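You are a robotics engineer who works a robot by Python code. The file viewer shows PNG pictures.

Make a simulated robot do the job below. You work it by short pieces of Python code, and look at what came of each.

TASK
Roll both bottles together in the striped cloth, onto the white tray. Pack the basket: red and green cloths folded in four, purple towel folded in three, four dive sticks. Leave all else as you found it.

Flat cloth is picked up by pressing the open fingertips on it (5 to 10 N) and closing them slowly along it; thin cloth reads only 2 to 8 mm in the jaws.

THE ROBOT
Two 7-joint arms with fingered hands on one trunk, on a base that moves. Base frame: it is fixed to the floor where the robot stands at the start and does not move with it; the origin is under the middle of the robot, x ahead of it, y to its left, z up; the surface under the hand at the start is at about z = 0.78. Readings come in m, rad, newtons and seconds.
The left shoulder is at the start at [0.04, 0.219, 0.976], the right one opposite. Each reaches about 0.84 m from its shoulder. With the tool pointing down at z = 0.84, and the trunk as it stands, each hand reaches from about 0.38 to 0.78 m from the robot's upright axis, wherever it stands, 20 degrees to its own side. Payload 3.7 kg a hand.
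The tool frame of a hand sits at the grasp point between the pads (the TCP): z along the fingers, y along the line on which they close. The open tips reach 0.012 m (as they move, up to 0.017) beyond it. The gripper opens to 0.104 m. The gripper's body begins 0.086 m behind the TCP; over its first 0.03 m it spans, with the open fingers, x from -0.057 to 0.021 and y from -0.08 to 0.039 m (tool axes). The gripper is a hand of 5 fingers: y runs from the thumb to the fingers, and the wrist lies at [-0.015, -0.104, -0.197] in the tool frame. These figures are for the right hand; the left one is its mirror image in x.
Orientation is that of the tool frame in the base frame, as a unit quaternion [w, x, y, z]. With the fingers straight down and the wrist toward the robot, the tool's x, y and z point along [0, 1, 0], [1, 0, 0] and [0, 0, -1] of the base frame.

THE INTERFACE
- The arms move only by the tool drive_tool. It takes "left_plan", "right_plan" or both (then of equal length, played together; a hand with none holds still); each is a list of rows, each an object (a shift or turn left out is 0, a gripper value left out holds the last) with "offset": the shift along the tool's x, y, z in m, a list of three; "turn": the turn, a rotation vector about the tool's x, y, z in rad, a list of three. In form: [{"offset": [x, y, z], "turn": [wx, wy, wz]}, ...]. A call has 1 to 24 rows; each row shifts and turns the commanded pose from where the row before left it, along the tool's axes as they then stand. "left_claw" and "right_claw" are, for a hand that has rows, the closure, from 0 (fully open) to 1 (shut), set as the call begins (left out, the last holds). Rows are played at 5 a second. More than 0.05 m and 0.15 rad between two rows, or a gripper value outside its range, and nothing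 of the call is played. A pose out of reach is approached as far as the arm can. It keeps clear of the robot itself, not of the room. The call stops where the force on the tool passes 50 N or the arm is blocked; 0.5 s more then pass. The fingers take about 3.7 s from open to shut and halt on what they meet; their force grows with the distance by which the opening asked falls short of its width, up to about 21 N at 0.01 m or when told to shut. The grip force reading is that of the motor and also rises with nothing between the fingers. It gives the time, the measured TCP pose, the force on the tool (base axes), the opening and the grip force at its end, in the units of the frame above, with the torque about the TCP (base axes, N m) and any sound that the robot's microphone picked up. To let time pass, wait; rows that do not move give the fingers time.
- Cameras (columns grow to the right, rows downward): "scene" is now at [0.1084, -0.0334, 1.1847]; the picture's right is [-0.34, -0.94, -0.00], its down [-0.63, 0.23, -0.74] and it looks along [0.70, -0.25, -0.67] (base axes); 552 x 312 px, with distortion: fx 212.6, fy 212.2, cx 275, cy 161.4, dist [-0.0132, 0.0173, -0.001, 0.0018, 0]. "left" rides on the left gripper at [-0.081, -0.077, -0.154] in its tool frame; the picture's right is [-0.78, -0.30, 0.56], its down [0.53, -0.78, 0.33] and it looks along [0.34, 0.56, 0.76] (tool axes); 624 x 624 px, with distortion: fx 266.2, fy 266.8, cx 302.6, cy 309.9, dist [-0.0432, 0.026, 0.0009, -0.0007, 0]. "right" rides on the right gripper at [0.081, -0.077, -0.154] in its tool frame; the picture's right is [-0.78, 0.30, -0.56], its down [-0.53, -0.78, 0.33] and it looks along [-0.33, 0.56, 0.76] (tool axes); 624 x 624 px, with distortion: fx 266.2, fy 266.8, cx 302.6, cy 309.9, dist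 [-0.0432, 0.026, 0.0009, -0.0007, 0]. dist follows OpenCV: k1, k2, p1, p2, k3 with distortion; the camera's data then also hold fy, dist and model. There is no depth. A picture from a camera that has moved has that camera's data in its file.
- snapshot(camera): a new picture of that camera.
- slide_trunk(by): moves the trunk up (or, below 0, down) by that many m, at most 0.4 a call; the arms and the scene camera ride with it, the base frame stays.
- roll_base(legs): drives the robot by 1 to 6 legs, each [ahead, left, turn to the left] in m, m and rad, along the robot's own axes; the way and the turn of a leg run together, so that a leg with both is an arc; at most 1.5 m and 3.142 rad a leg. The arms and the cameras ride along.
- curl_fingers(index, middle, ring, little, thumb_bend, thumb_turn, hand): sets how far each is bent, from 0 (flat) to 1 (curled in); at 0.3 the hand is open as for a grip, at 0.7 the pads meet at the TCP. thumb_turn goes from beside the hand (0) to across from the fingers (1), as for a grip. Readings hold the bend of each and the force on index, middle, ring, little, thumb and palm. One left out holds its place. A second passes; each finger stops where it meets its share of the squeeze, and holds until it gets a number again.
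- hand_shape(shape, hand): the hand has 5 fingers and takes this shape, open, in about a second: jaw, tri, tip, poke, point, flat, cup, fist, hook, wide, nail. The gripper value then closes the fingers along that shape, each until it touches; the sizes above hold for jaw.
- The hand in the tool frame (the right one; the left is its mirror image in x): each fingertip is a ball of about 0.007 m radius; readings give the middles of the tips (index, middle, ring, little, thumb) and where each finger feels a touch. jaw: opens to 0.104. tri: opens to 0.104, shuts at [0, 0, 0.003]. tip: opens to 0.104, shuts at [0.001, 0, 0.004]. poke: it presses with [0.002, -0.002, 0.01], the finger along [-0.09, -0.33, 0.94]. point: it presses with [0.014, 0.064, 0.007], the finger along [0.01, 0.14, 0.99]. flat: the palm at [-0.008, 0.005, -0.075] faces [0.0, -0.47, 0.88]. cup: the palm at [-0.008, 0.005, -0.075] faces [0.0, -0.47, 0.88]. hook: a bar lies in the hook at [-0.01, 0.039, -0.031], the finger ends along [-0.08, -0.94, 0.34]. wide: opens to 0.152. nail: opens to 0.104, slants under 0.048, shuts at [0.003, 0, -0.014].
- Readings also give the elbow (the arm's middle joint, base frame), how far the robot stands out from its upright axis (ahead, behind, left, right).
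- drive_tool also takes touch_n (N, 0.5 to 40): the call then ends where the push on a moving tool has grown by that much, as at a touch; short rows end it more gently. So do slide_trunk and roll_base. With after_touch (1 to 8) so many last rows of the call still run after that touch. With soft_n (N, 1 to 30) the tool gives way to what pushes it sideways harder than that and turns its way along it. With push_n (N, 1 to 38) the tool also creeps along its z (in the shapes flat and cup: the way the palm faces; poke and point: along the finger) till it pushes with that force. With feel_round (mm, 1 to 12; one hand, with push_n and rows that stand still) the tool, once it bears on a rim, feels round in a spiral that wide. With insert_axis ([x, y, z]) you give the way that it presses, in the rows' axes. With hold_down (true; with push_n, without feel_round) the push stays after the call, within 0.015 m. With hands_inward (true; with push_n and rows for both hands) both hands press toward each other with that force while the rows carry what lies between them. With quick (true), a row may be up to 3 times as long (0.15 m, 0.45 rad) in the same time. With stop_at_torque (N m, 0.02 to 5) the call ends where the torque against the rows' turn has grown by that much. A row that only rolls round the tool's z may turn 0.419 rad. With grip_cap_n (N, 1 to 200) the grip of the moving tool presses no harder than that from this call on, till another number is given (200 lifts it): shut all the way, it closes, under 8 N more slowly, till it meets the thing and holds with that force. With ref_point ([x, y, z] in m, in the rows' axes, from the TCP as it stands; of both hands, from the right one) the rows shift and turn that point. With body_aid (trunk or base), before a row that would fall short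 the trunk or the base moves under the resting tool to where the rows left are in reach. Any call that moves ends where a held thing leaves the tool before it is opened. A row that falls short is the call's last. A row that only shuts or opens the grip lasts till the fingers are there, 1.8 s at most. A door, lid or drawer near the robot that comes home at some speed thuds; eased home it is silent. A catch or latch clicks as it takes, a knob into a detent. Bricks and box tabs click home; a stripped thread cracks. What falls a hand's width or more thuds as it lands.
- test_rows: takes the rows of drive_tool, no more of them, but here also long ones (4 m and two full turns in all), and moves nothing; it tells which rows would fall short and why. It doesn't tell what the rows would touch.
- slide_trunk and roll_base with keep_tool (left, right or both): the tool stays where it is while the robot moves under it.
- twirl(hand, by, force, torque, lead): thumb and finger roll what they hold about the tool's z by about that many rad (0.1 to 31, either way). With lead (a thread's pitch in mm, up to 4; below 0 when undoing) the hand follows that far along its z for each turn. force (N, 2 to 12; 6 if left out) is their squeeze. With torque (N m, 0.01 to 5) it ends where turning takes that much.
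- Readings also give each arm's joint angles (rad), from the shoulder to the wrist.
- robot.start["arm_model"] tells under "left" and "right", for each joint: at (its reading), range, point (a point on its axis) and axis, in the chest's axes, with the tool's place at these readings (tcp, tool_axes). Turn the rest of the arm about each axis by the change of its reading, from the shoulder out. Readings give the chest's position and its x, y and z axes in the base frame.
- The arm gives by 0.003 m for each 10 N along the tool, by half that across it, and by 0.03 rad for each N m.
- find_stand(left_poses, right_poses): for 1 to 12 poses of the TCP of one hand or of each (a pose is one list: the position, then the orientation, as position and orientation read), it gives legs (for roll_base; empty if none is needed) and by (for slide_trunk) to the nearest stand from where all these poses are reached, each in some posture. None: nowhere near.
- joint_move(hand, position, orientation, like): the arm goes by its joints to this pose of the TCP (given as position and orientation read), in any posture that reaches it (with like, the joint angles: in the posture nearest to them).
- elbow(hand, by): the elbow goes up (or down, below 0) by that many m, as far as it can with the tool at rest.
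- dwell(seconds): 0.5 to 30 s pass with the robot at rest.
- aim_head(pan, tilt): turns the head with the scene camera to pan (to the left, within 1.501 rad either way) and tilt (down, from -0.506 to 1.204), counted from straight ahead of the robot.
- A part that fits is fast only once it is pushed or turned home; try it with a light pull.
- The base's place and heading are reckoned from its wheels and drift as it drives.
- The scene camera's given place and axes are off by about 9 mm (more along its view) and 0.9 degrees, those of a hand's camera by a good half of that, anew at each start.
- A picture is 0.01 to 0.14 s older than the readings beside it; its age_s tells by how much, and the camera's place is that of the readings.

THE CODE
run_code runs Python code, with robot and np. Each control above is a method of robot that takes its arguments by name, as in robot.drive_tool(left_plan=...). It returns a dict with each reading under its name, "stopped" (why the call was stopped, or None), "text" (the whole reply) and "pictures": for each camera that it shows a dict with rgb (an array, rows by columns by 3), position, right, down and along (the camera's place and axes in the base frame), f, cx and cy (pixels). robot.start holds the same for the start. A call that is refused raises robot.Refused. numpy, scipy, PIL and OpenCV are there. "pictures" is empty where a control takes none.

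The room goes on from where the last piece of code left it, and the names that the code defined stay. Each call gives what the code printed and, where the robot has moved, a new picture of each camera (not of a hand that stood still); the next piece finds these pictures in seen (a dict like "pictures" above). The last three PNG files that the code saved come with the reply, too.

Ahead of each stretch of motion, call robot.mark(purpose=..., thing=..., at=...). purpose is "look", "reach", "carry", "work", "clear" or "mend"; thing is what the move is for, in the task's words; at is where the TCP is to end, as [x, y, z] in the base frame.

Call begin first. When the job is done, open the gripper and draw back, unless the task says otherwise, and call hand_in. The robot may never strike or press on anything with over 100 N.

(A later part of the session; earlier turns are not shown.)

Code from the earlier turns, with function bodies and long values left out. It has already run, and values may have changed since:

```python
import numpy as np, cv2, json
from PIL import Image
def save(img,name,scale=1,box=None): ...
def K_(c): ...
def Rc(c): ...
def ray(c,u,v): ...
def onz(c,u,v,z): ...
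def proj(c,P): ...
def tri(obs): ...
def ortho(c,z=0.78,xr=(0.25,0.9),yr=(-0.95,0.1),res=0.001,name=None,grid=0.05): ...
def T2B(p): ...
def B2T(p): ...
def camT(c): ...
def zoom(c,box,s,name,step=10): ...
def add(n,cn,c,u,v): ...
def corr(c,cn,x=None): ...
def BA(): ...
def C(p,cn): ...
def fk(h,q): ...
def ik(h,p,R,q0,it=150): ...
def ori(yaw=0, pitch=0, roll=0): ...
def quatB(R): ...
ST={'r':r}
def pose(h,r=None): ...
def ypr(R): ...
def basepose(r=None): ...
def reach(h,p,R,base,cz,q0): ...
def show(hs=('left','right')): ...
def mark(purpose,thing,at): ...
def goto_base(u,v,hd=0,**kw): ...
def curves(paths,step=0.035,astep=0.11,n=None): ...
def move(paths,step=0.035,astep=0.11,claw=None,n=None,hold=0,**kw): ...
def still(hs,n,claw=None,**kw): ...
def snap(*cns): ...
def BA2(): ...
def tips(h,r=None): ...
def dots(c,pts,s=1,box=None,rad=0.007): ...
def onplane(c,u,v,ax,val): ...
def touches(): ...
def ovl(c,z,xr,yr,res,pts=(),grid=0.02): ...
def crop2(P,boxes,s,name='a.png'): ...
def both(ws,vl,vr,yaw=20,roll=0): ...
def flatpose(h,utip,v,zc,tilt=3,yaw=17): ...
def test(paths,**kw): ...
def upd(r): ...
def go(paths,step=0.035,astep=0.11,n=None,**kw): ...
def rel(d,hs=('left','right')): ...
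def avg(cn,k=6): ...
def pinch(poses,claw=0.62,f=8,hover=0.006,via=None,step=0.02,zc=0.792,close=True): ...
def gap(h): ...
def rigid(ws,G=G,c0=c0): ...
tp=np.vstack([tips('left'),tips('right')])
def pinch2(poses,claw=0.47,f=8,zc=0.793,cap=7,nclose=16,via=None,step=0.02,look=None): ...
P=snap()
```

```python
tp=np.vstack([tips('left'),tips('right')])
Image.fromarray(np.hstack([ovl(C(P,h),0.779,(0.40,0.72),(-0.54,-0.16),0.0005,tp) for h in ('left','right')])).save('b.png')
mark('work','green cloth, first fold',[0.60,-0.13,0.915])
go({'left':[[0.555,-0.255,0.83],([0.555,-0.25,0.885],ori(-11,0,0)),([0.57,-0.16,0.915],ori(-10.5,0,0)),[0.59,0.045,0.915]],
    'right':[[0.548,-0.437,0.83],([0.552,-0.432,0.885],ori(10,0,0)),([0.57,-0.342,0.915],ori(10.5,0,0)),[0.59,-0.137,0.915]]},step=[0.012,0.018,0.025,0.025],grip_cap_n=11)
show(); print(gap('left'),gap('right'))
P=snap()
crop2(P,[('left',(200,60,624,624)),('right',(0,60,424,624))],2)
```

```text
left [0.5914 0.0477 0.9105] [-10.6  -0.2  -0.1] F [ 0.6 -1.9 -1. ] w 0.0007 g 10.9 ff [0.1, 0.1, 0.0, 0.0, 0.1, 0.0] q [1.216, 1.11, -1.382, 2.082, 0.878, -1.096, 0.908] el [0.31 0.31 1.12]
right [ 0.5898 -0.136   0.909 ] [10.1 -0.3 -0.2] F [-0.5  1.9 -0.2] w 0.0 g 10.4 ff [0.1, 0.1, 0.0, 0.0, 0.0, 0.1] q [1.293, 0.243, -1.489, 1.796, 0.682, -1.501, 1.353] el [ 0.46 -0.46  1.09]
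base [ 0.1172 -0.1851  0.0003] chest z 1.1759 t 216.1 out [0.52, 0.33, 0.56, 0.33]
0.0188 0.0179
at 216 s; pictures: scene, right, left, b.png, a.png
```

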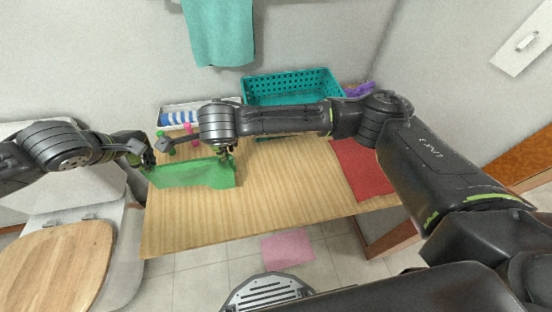

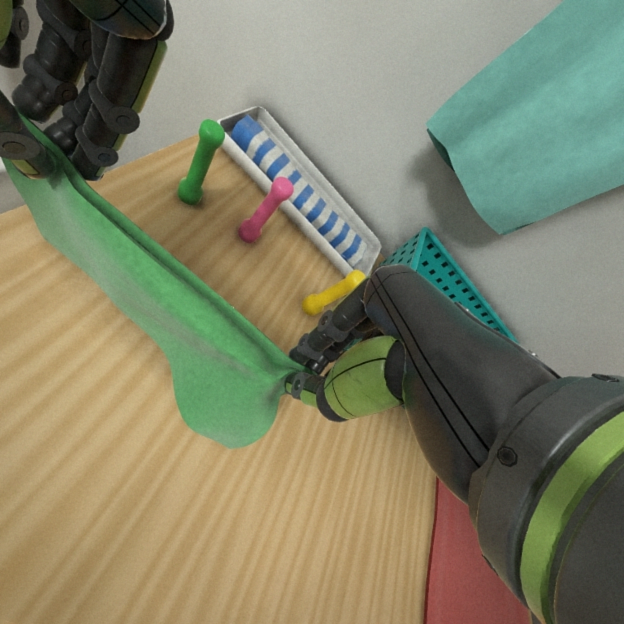

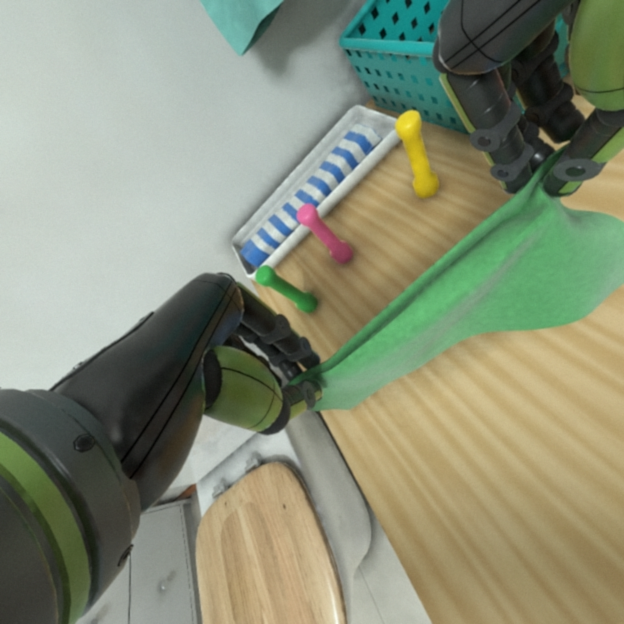

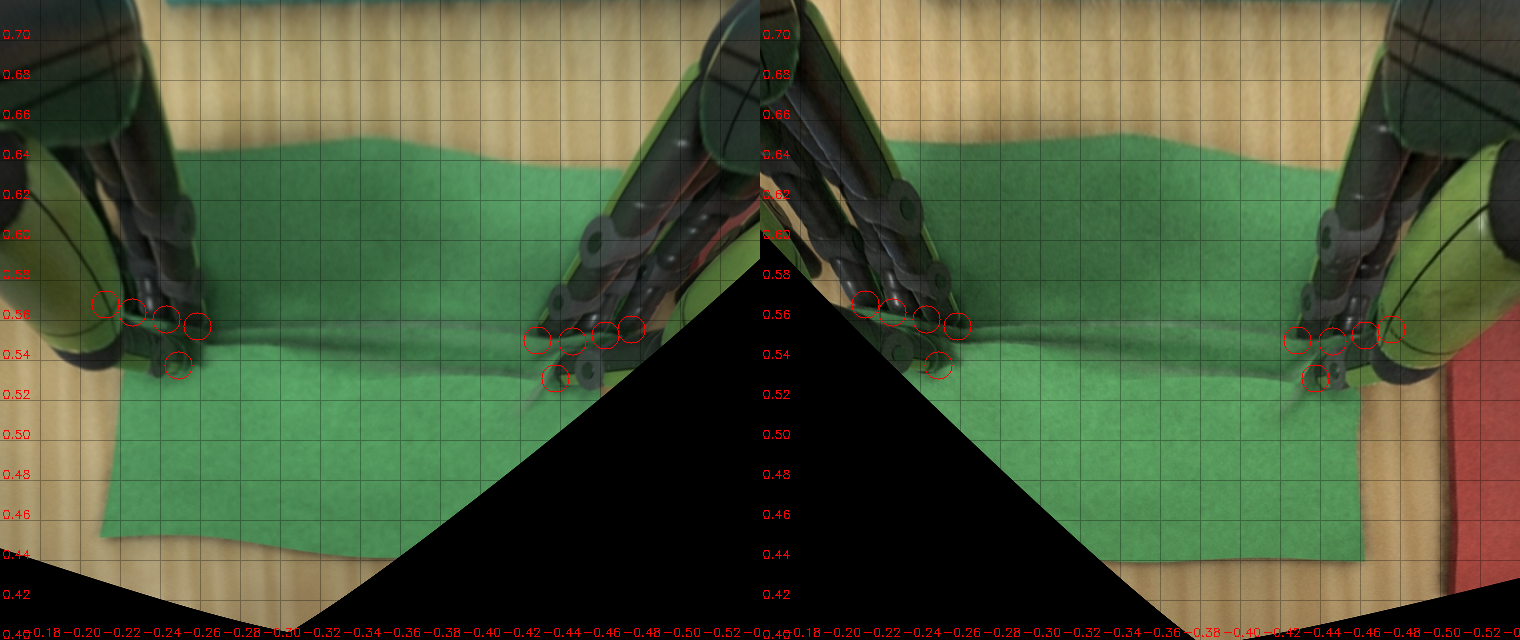

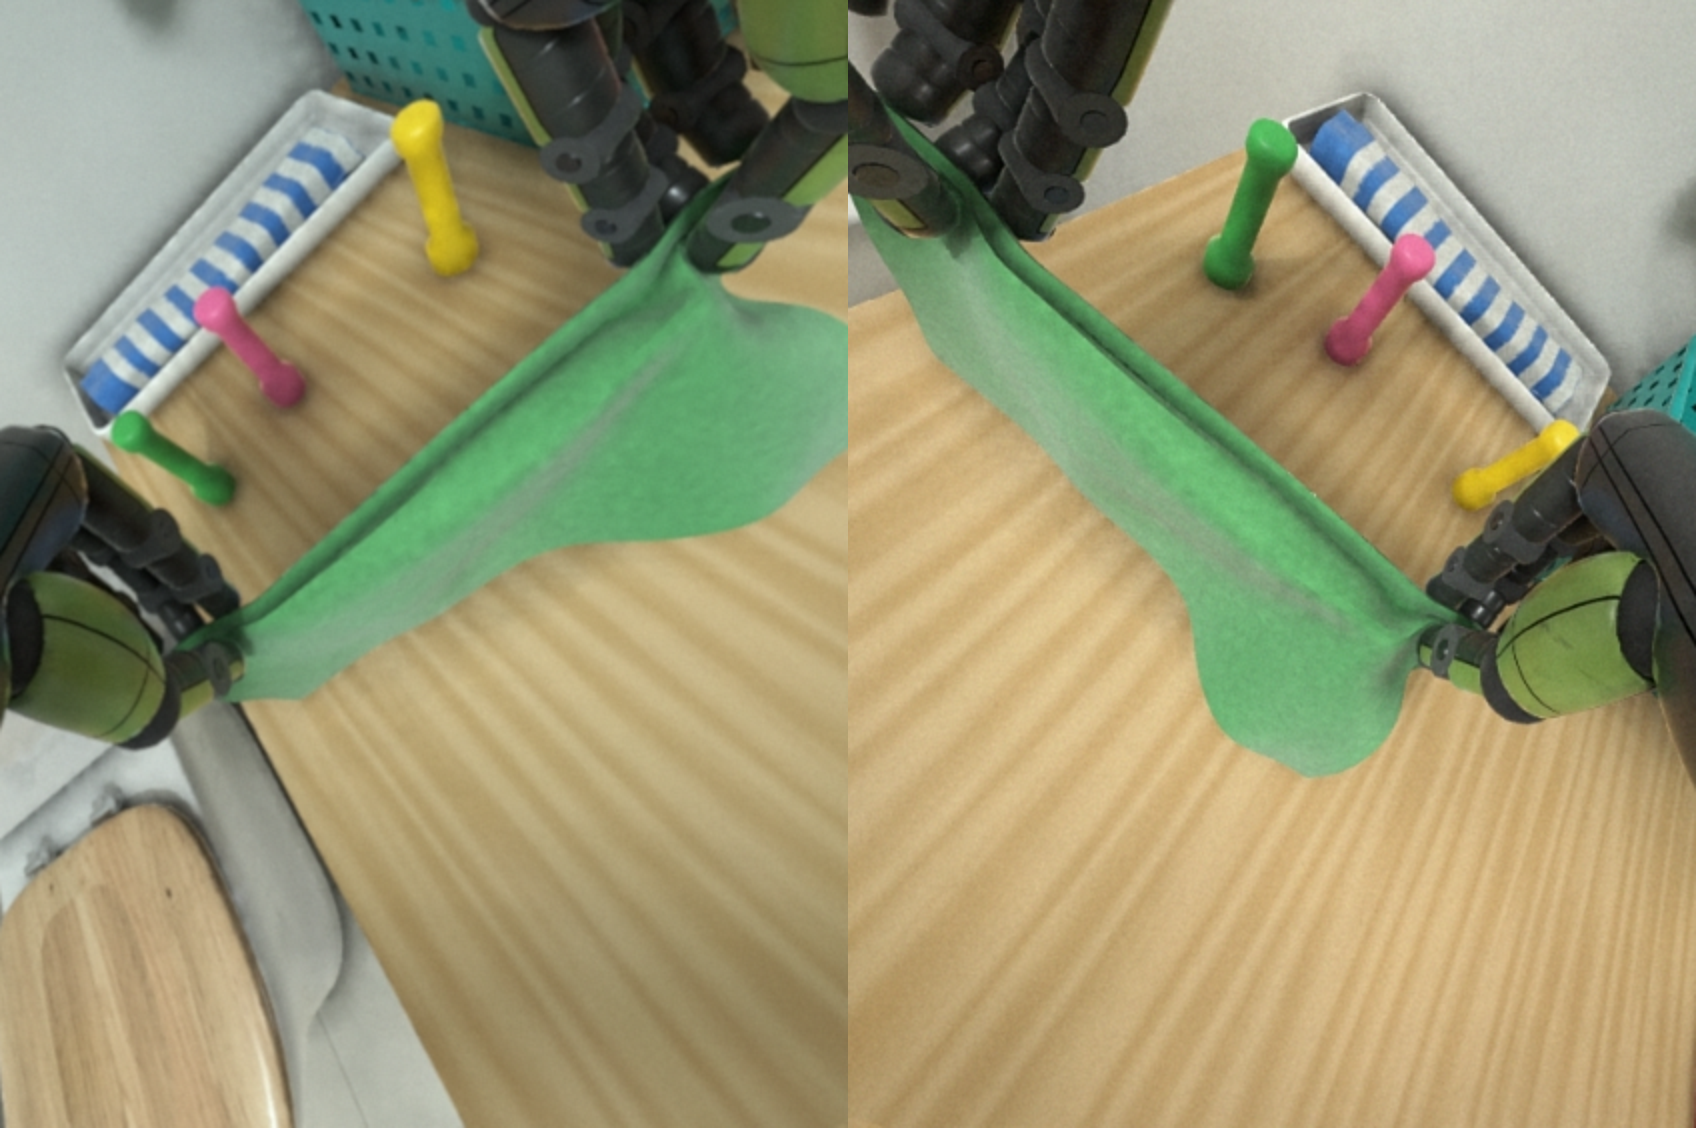

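```python
mark('work','green cloth, first fold',[0.62,-0.135,0.803])
G3={h:pose(h) for h in ('left','right')}; c3=(G3['left'][0]+G3['right'][0])/2
ws=[([0.52,-0.043,0.908],0,0),([0.485,-0.043,0.893],0,0),([0.51,-0.043,0.875],0,-5),([0.56,-0.043,0.85],0,-12),([0.60,-0.043,0.822],0,-20),([0.62,-0.043,0.803],0,-24)]
go(rigid(ws,G3,c3),step=[0.02,0.015,0.012,0.012,0.012,0.01])
show()
P=snap()
crop2(P,[('left',(200,60,624,624)),('right',(0,60,424,624))],2)
```

```text
left [0.6207 0.0489 0.8037] [-11.3 -23.7  -4.4] F [-0.2 -2.  -0.5] w 0.0 g 10.6 ff [0.1, 0.1, 0.0, 0.1, 0.0, 0.1] q [1.175, 0.803, -1.456, 1.482, 1.25, -1.14, 0.548] el [0.37 0.25 1.09]
right [ 0.6193 -0.1348  0.8024] [ 11.4 -23.7   4.3] F [-0.3  2.2  0.6] w 0.0 g 11.1 ff [0.0, 0.1, 0.1, 0.1, 0.0, 0.1] q [1.175, 0.098, -1.45, 1.18, 1.03, -1.295, 0.939] el [ 0.45 -0.42  1.06]
base [ 0.1172 -0.1851  0.0003] chest z 1.1763 t 221.0 out [0.58, 0.33, 0.5, 0.3]
at 221 s; pictures: scene, right, left, a.png
```

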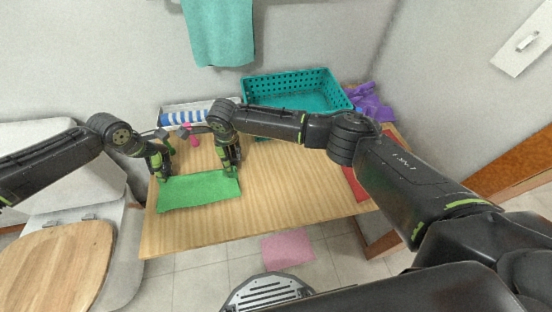

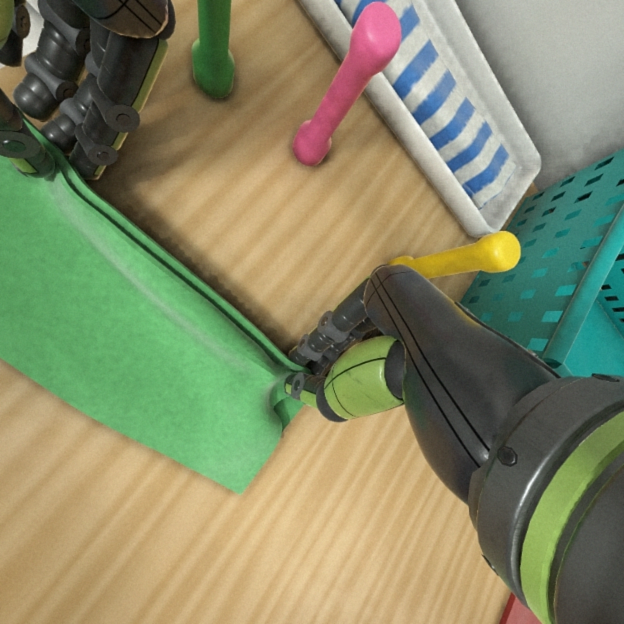

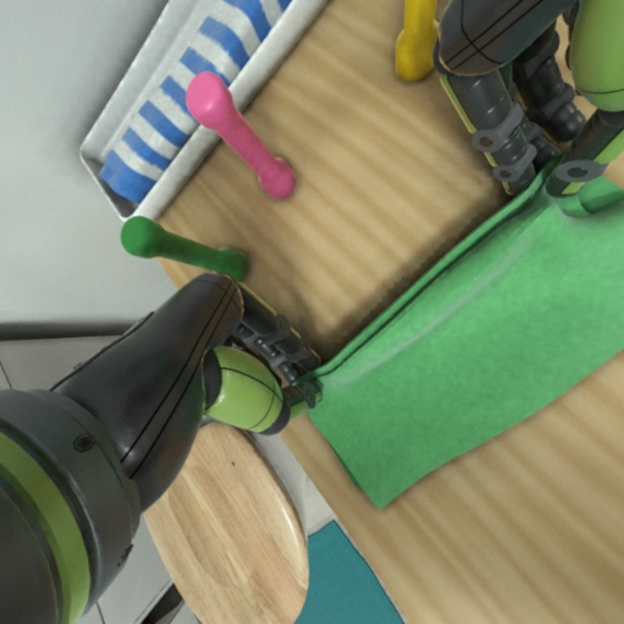

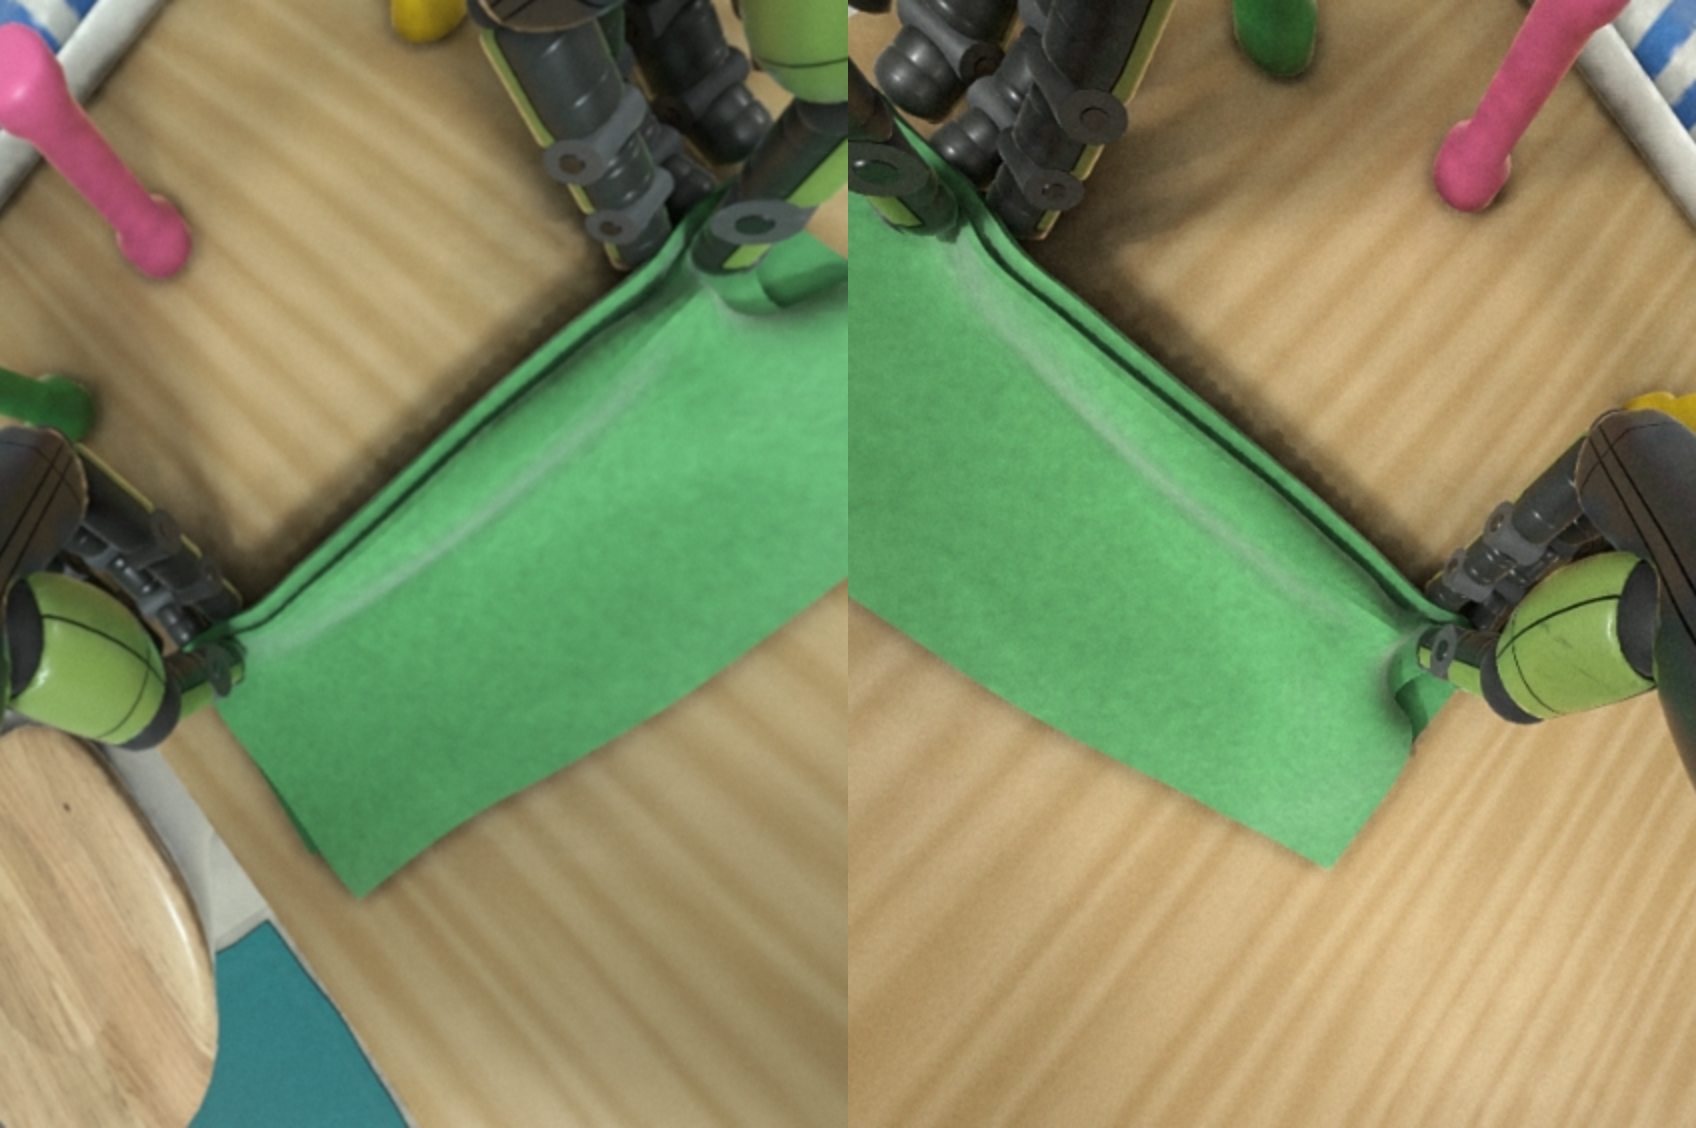

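```python
P=snap('scene','left','right')
show(['left','right'])
```

```text
left [0.6207 0.0489 0.8037] [-11.3 -23.7  -4.4] F [-0.2 -2.  -0.5] w 0.0 g 10.6 ff [0.1, 0.1, 0.0, 0.1, 0.0, 0.1] q [1.175, 0.803, -1.456, 1.482, 1.25, -1.14, 0.548] el [0.37 0.25 1.09]
right [ 0.6193 -0.1348  0.8024] [ 11.4 -23.7   4.3] F [-0.3  2.2  0.6] w 0.0 g 11.1 ff [0.0, 0.1, 0.1, 0.1, 0.0, 0.1] q [1.175, 0.098, -1.45, 1.18, 1.03, -1.295, 0.939] el [ 0.45 -0.42  1.06]
base [ 0.1172 -0.1851  0.0003] chest z 1.1763 t 221.0 out [0.58, 0.33, 0.5, 0.3]
at 221 s; pictures: none, as the robot has not moved
```

```python
save(P['scene']['rgb'],'a.png',2)
crop2(P,[('left',(0,0,624,624)),('right',(0,0,624,624))],1,'b.png')
```

```text
at 221 s; pictures: a.png, b.png
```

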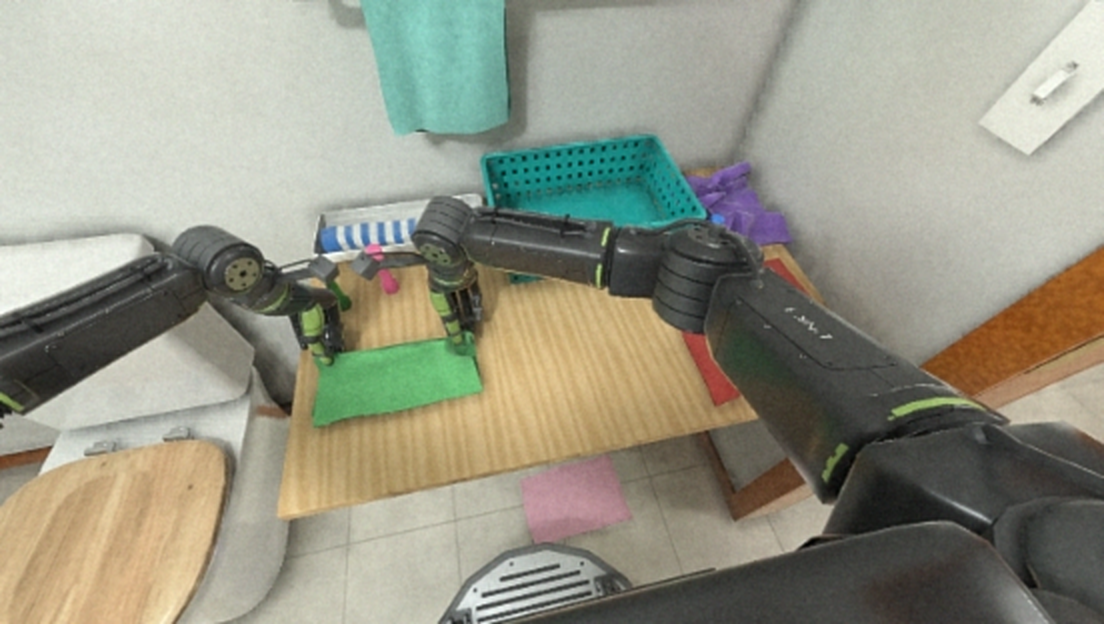

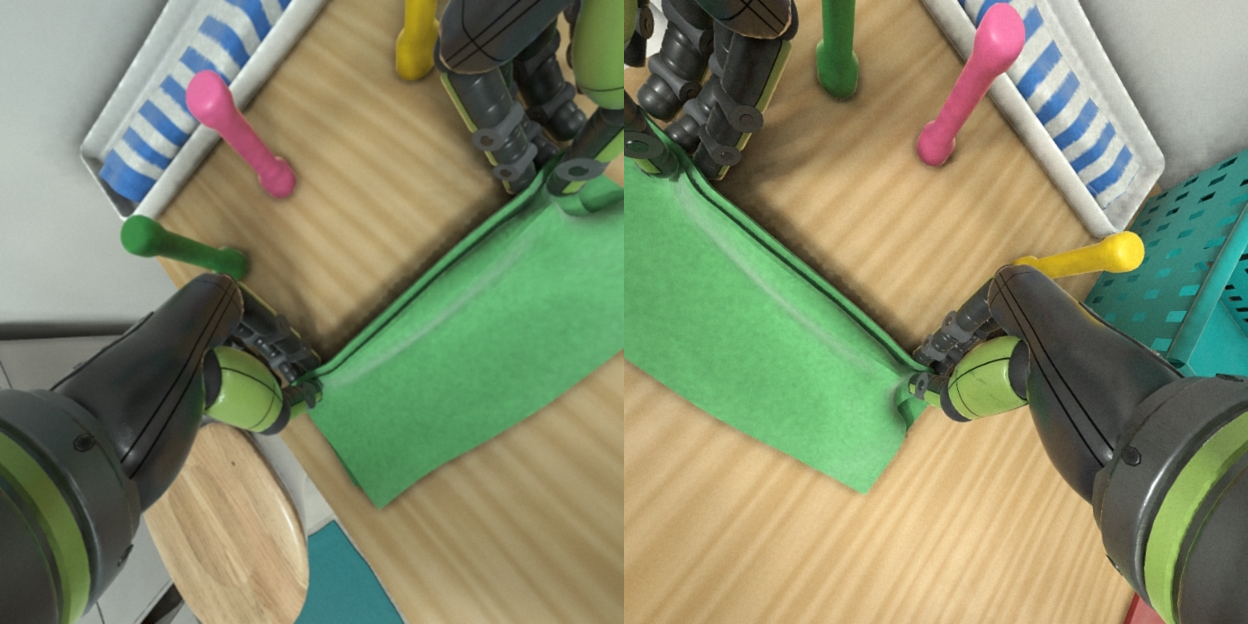

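```python
mark('clear','green cloth',[0.615,-0.04,0.86])
still(['left','right'],5,claw=0.68,grip_cap_n=200)
P1=snap('left','right')
pa={h:[pose(h)[0]+np.array([0.002,0,0.02]),(pose(h)[0]+np.array([0.0,0,0.055]),ori(-11 if h=='left' else 11,-15,-2 if h=='left' else 2))] for h in ('left','right')}
go(pa,step=[0.008,0.015])
show()
P=snap()
save(P['scene']['rgb'],'a.png',2)
crop2(P1,[('left',(150,100,624,574)),('right',(0,100,474,574))],1,'c.png')
crop2(P,[('left',(0,0,624,624)),('right',(0,0,624,624))],1,'b.png')
```

```text
left [0.6217 0.0486 0.8587] [-11.3 -15.3  -2.3] F [ 0.2  0.1 -0.4] w 0.0352 g 0.0 ff [0.0, 0.0, 0.0, 0.1, 0.0, 0.1] q [1.25, 0.909, -1.449, 1.7, 1.155, -1.136, 0.667] el [0.36 0.27 1.11]
right [ 0.6198 -0.1363  0.8573] [ 10.8 -14.9   1.9] F [-0.2 -0.   0.2] w 0.0339 g 0.0 ff [0.0, 0.0, 0.1, 0.0, 0.0, 0.0] q [1.26, 0.171, -1.471, 1.426, 0.932, -1.354, 1.1] el [ 0.46 -0.44  1.08]
base [ 0.1172 -0.1851  0.0003] chest z 1.1766 t 225.5 out [0.58, 0.33, 0.53, 0.31]
at 225 s; pictures: scene, right, left, a.png, c.png, b.png
```

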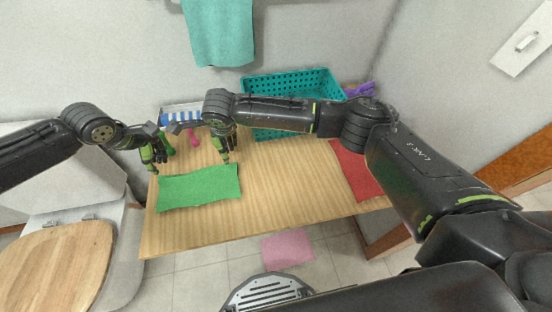

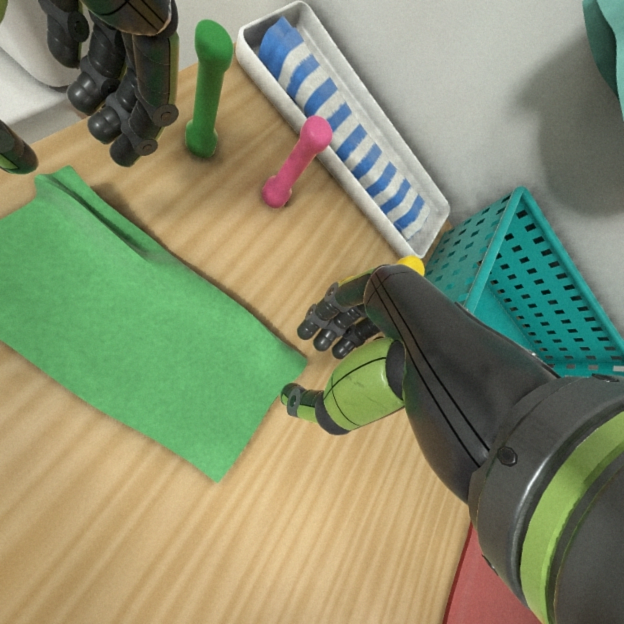

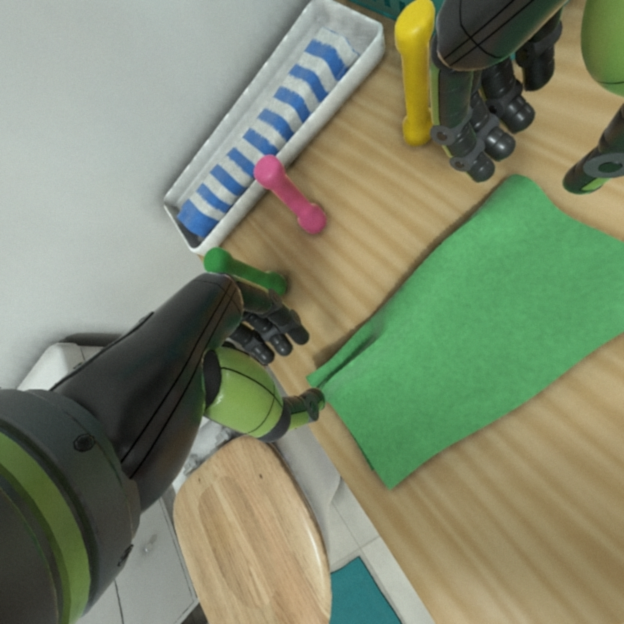

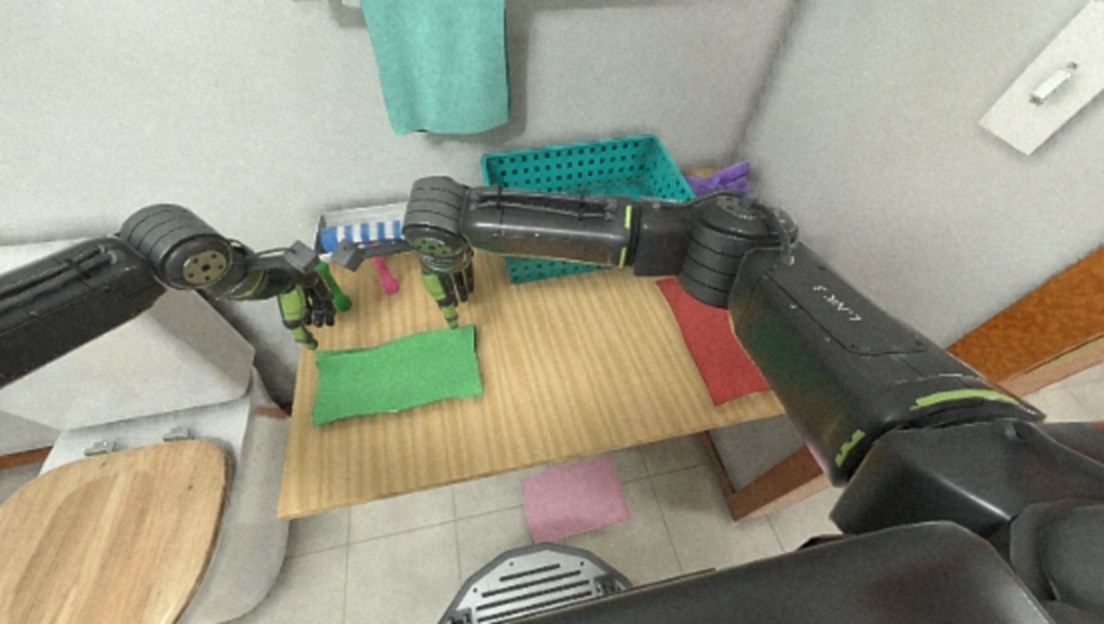

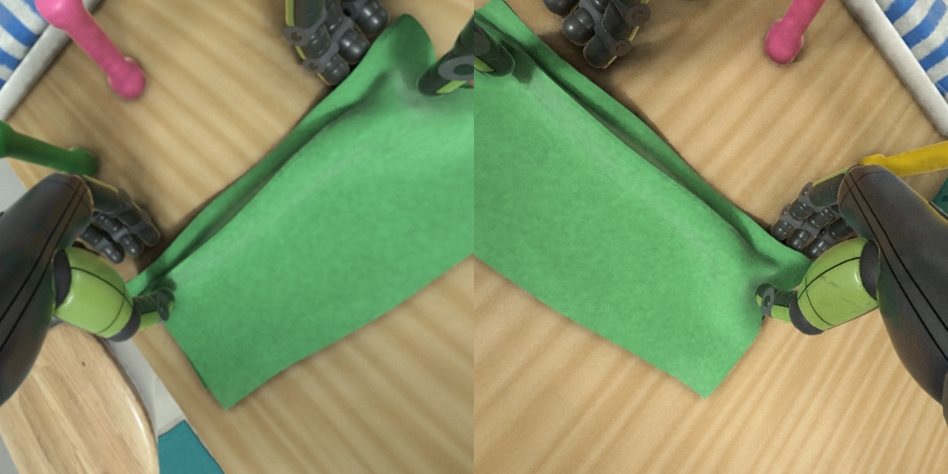

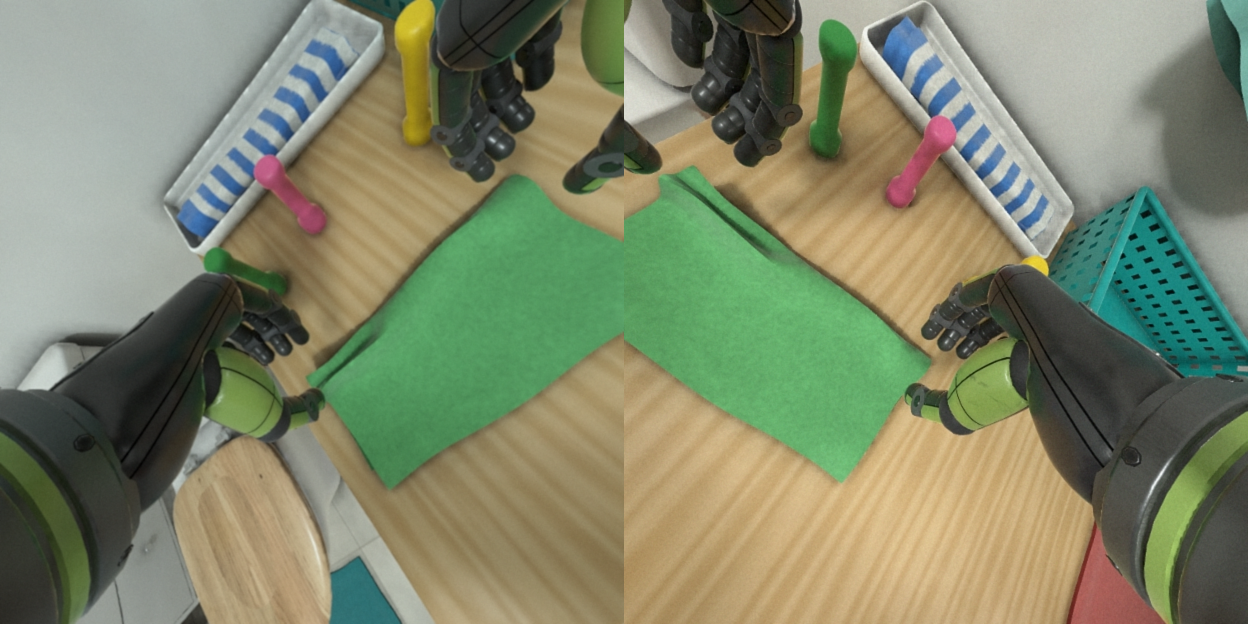

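```python
cl=C({'left':avg('left')},'left'); cr=C({'right':avg('right')},'right'); cs=C({'scene':avg('scene')},'scene')
a=ortho(cl,z=0.781,xr=(0.46,0.70),yr=(-0.22,0.13),res=0.0005,grid=0.02)
b=ortho(cr,z=0.781,xr=(0.46,0.70),yr=(-0.22,0.13),res=0.0005,grid=0.02)
Image.fromarray(np.hstack([a,b])).save('a.png')
ortho(cs,z=0.779,xr=(0.35,1.0),yr=(-0.82,0.15),res=0.0008,name='b.png')
zoom(cr,(0,140,330,500),3,'c.png')
```

```text
at 225 s; pictures: a.png, b.png, c.png
```

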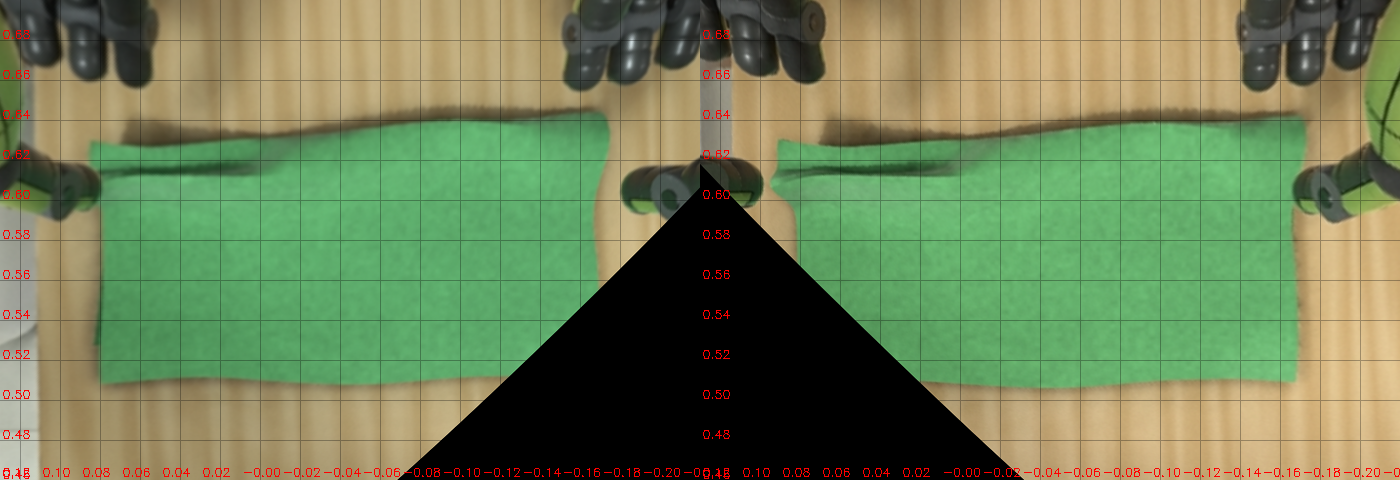

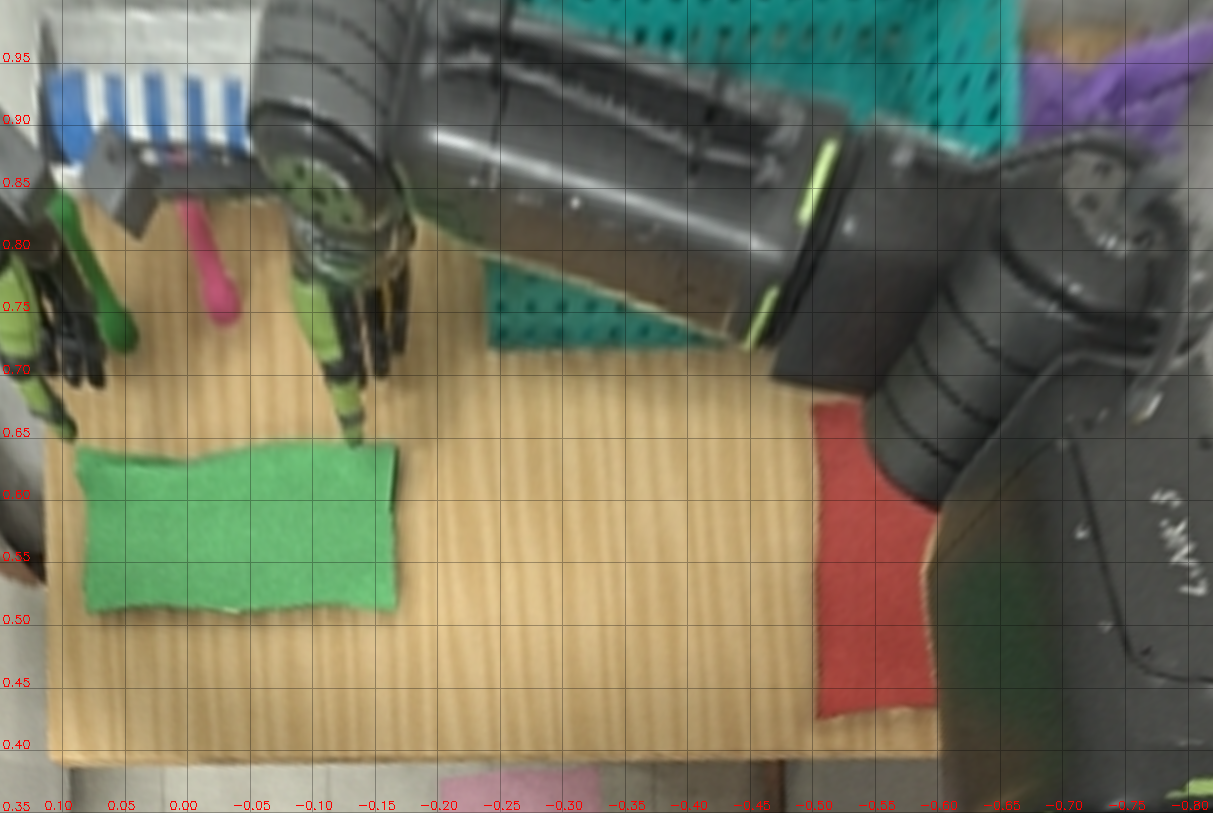

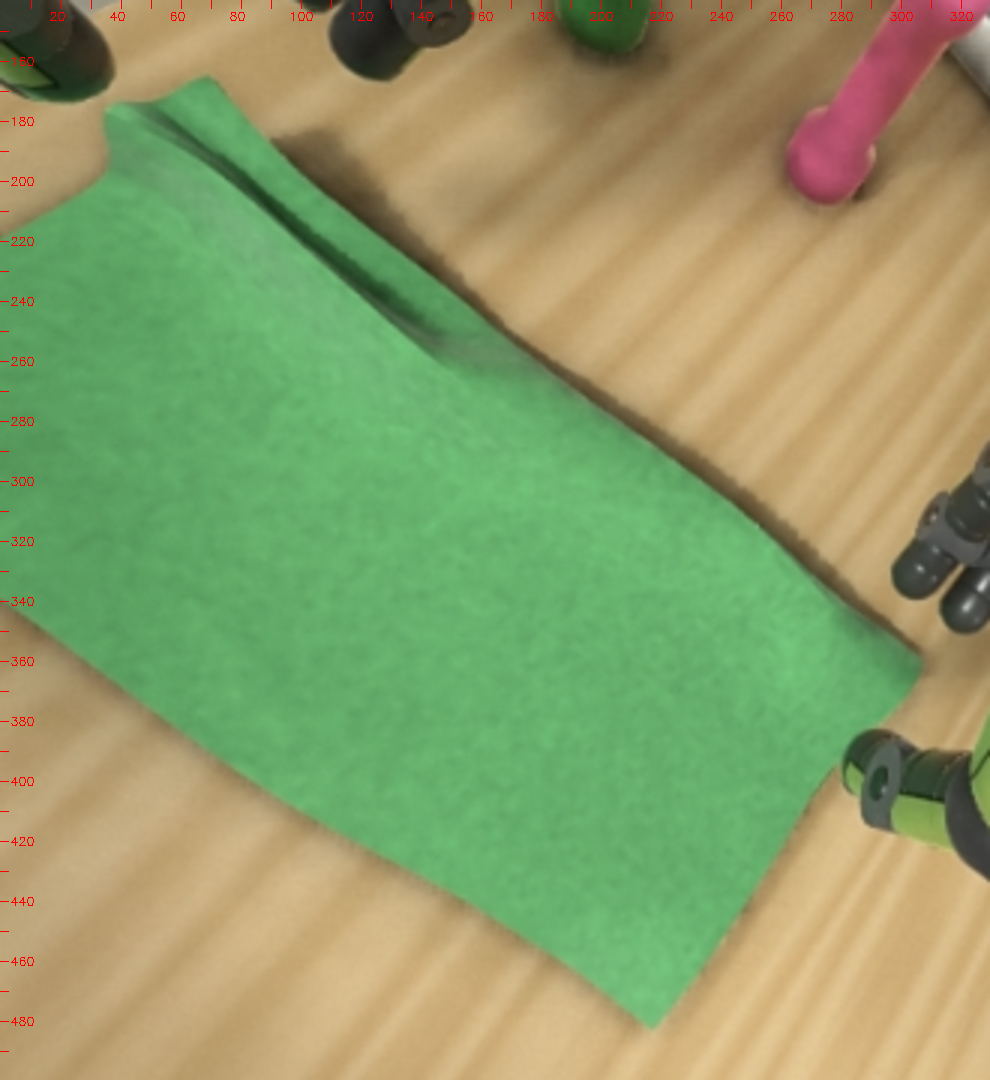

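```python
pre=ST['pre']; print(list(pre))
ims=[]
for cn in pre:
    c=C(pre,cn); print(cn,c['position'])
    ims.append(ortho(c,z=0.779,xr=(0.38,0.74),yr=(-0.5,0.1),res=0.001,grid=0.02))
Image.fromarray(np.hstack(ims)).save('a.png')
for cn in ('left','right'):
    if cn in pre:
        c=C(pre,cn)
        # tool pose from camera
        sx=-1 if cn=='left' else 1
        Rct=np.array([[-0.78,0.30*sx,-0.56*sx],[-0.53*sx,-0.78,0.33],[-0.33*sx,0.56,0.76]]).T
        Rt=Rc(c)@np.linalg.inv(Rct); print(cn,'tcp',np.array(c['position'])-Rt@np.array([0.081*sx,-0.077,-0.154]))
q0=ST['r']['right_joint angles']; b=basepose()
for yaw,roll in [(0,0),(-20,0),(-20,-10),(-30,-15),(10,0)]:
    for v in (-0.54,-0.44,-0.26):
        q,e,el,wr=reach('right',[0.553,v,0.793],ori(yaw,1,roll),b,1.176,q0)
        print(yaw,roll,v,np.round(q,2),np.round(e,4),el.round(2),wr.round(2))
```

```text
Traceback (most recent call last):
  File "code75", line 2, in <module>
    pre=ST['pre']; print(list(pre))
        ~~^^^^^^^
KeyError: 'pre'
at 225 s; pictures: none, as the robot has not moved
```

```python
print(G3,c3)
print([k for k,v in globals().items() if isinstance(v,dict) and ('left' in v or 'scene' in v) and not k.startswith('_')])
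q0=ST['r']['right_joint angles']; b=basepose()
for yaw,roll in [(0,0),(-20,0),(-20,-10),(-30,-15),(10,0)]:
    for v in (-0.54,-0.44,-0.26):
        q,e,el,wr=reach('right',[0.553,v,0.793],ori(yaw,1,roll),b,1.176,q0)
        print(yaw,roll,v,np.round(q,2),np.round(e,4),el.round(2),wr.round(2))
print([ (j['range']) for j in robot.start['arm_model']['right']['joints']] if 'joints' in robot.start['arm_model']['right'] else robot.start['arm_model']['right'].keys())
```

```text
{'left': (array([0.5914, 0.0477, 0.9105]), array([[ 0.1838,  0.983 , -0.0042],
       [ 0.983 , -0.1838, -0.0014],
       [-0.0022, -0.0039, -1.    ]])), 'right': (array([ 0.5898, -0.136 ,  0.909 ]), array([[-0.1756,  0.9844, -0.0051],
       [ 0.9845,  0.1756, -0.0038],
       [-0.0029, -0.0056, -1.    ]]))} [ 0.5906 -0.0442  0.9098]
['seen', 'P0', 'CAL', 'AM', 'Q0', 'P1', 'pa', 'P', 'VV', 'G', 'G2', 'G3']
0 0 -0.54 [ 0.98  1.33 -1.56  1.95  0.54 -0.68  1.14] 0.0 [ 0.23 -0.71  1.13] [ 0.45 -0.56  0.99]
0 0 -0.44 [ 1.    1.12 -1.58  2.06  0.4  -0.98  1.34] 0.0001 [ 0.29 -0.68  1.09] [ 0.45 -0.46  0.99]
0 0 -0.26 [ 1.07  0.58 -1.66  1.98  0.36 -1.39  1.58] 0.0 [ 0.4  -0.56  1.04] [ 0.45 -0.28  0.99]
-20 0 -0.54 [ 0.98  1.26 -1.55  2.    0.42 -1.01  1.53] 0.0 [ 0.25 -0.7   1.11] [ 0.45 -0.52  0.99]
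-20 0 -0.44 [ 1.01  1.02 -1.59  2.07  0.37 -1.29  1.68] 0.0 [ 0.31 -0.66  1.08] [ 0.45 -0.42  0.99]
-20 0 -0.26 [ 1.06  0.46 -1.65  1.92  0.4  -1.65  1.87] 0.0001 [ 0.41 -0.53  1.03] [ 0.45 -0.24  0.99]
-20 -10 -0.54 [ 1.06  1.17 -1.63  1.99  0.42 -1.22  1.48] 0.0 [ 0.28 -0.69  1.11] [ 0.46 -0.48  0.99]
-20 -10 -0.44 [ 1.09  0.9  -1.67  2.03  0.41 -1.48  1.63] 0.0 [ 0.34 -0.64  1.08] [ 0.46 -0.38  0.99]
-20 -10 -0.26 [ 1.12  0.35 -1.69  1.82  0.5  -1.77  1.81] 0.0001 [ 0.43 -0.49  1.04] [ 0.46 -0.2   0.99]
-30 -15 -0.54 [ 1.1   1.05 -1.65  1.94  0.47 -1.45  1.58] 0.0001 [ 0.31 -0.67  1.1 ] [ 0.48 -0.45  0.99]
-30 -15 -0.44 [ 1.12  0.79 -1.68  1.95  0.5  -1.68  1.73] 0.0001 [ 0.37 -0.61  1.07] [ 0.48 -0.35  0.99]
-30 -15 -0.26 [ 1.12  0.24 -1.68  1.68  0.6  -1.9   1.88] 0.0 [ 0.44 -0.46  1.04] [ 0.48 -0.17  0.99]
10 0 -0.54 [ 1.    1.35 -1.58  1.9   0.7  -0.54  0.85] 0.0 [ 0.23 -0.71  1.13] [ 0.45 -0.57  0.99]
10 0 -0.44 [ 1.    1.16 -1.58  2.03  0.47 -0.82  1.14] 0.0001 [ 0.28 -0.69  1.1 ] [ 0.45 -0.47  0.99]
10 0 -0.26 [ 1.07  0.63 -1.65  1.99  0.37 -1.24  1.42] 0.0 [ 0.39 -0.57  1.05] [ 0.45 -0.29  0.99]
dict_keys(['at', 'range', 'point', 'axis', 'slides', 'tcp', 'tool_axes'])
at 225 s; pictures: none, as the robot has not moved
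```

```python
mark('reach','red cloth',[0.553,-0.535,0.793])
pa={'right':[([0.575,-0.25,0.865],ori(6,-7,1)),([0.553,-0.50,0.84],ori(0,1.2,0)),([0.553,-0.535,0.803],ori(0,1.2,0))],
    'left':[([0.595,0.02,0.865],ori(-10,-9,-1)),([0.56,-0.04,0.865],ori(-10,-0.3,0)),([0.553,-0.05,0.865],ori(-10,-0.3,0))]}
go(pa,step=[0.04,0.04,0.015],claw={'right':0.25,'left':0.47})
show()
P=snap()
cr=C(P,'right'); cs=C(P,'scene')
a=ovl(cr,0.779,(0.38,0.74),(-0.8,-0.4),0.0007,pts=tips('right')); b=ovl(cs,0.779,(0.38,0.74),(-0.8,-0.4),0.0007,pts=tips('right'))
Image.fromarray(np.hstack([a,b])).save('a.png')
```

```text
left [ 0.5528 -0.0501  0.864 ] [-9.9 -0.5  0.2] F [ 0.3  0.4 -0.1] w 0.0543 g 0.0 ff [0.0, 0.0, 0.0, 0.1, 0.1, 0.0] q [1.127, 0.853, -1.482, 2.168, 0.592, -1.285, 1.236] el [0.36 0.26 1.08]
right [ 0.5537 -0.5352  0.8047] [ 0.1  0.9 -0.2] F [-0.2 -0.4  0.3] w 0.0779 g 0.0 ff [0.0, 0.1, 0.1, 0.1, 0.0, 0.0] q [0.984, 1.342, -1.525, 1.986, 0.565, -0.731, 1.117] el [ 0.23 -0.71  1.13]
base [ 0.1172 -0.1851  0.0003] chest z 1.1765 t 229.5 out [0.51, 0.33, 0.51, 0.59]
at 230 s; pictures: scene, right, left, a.png
```

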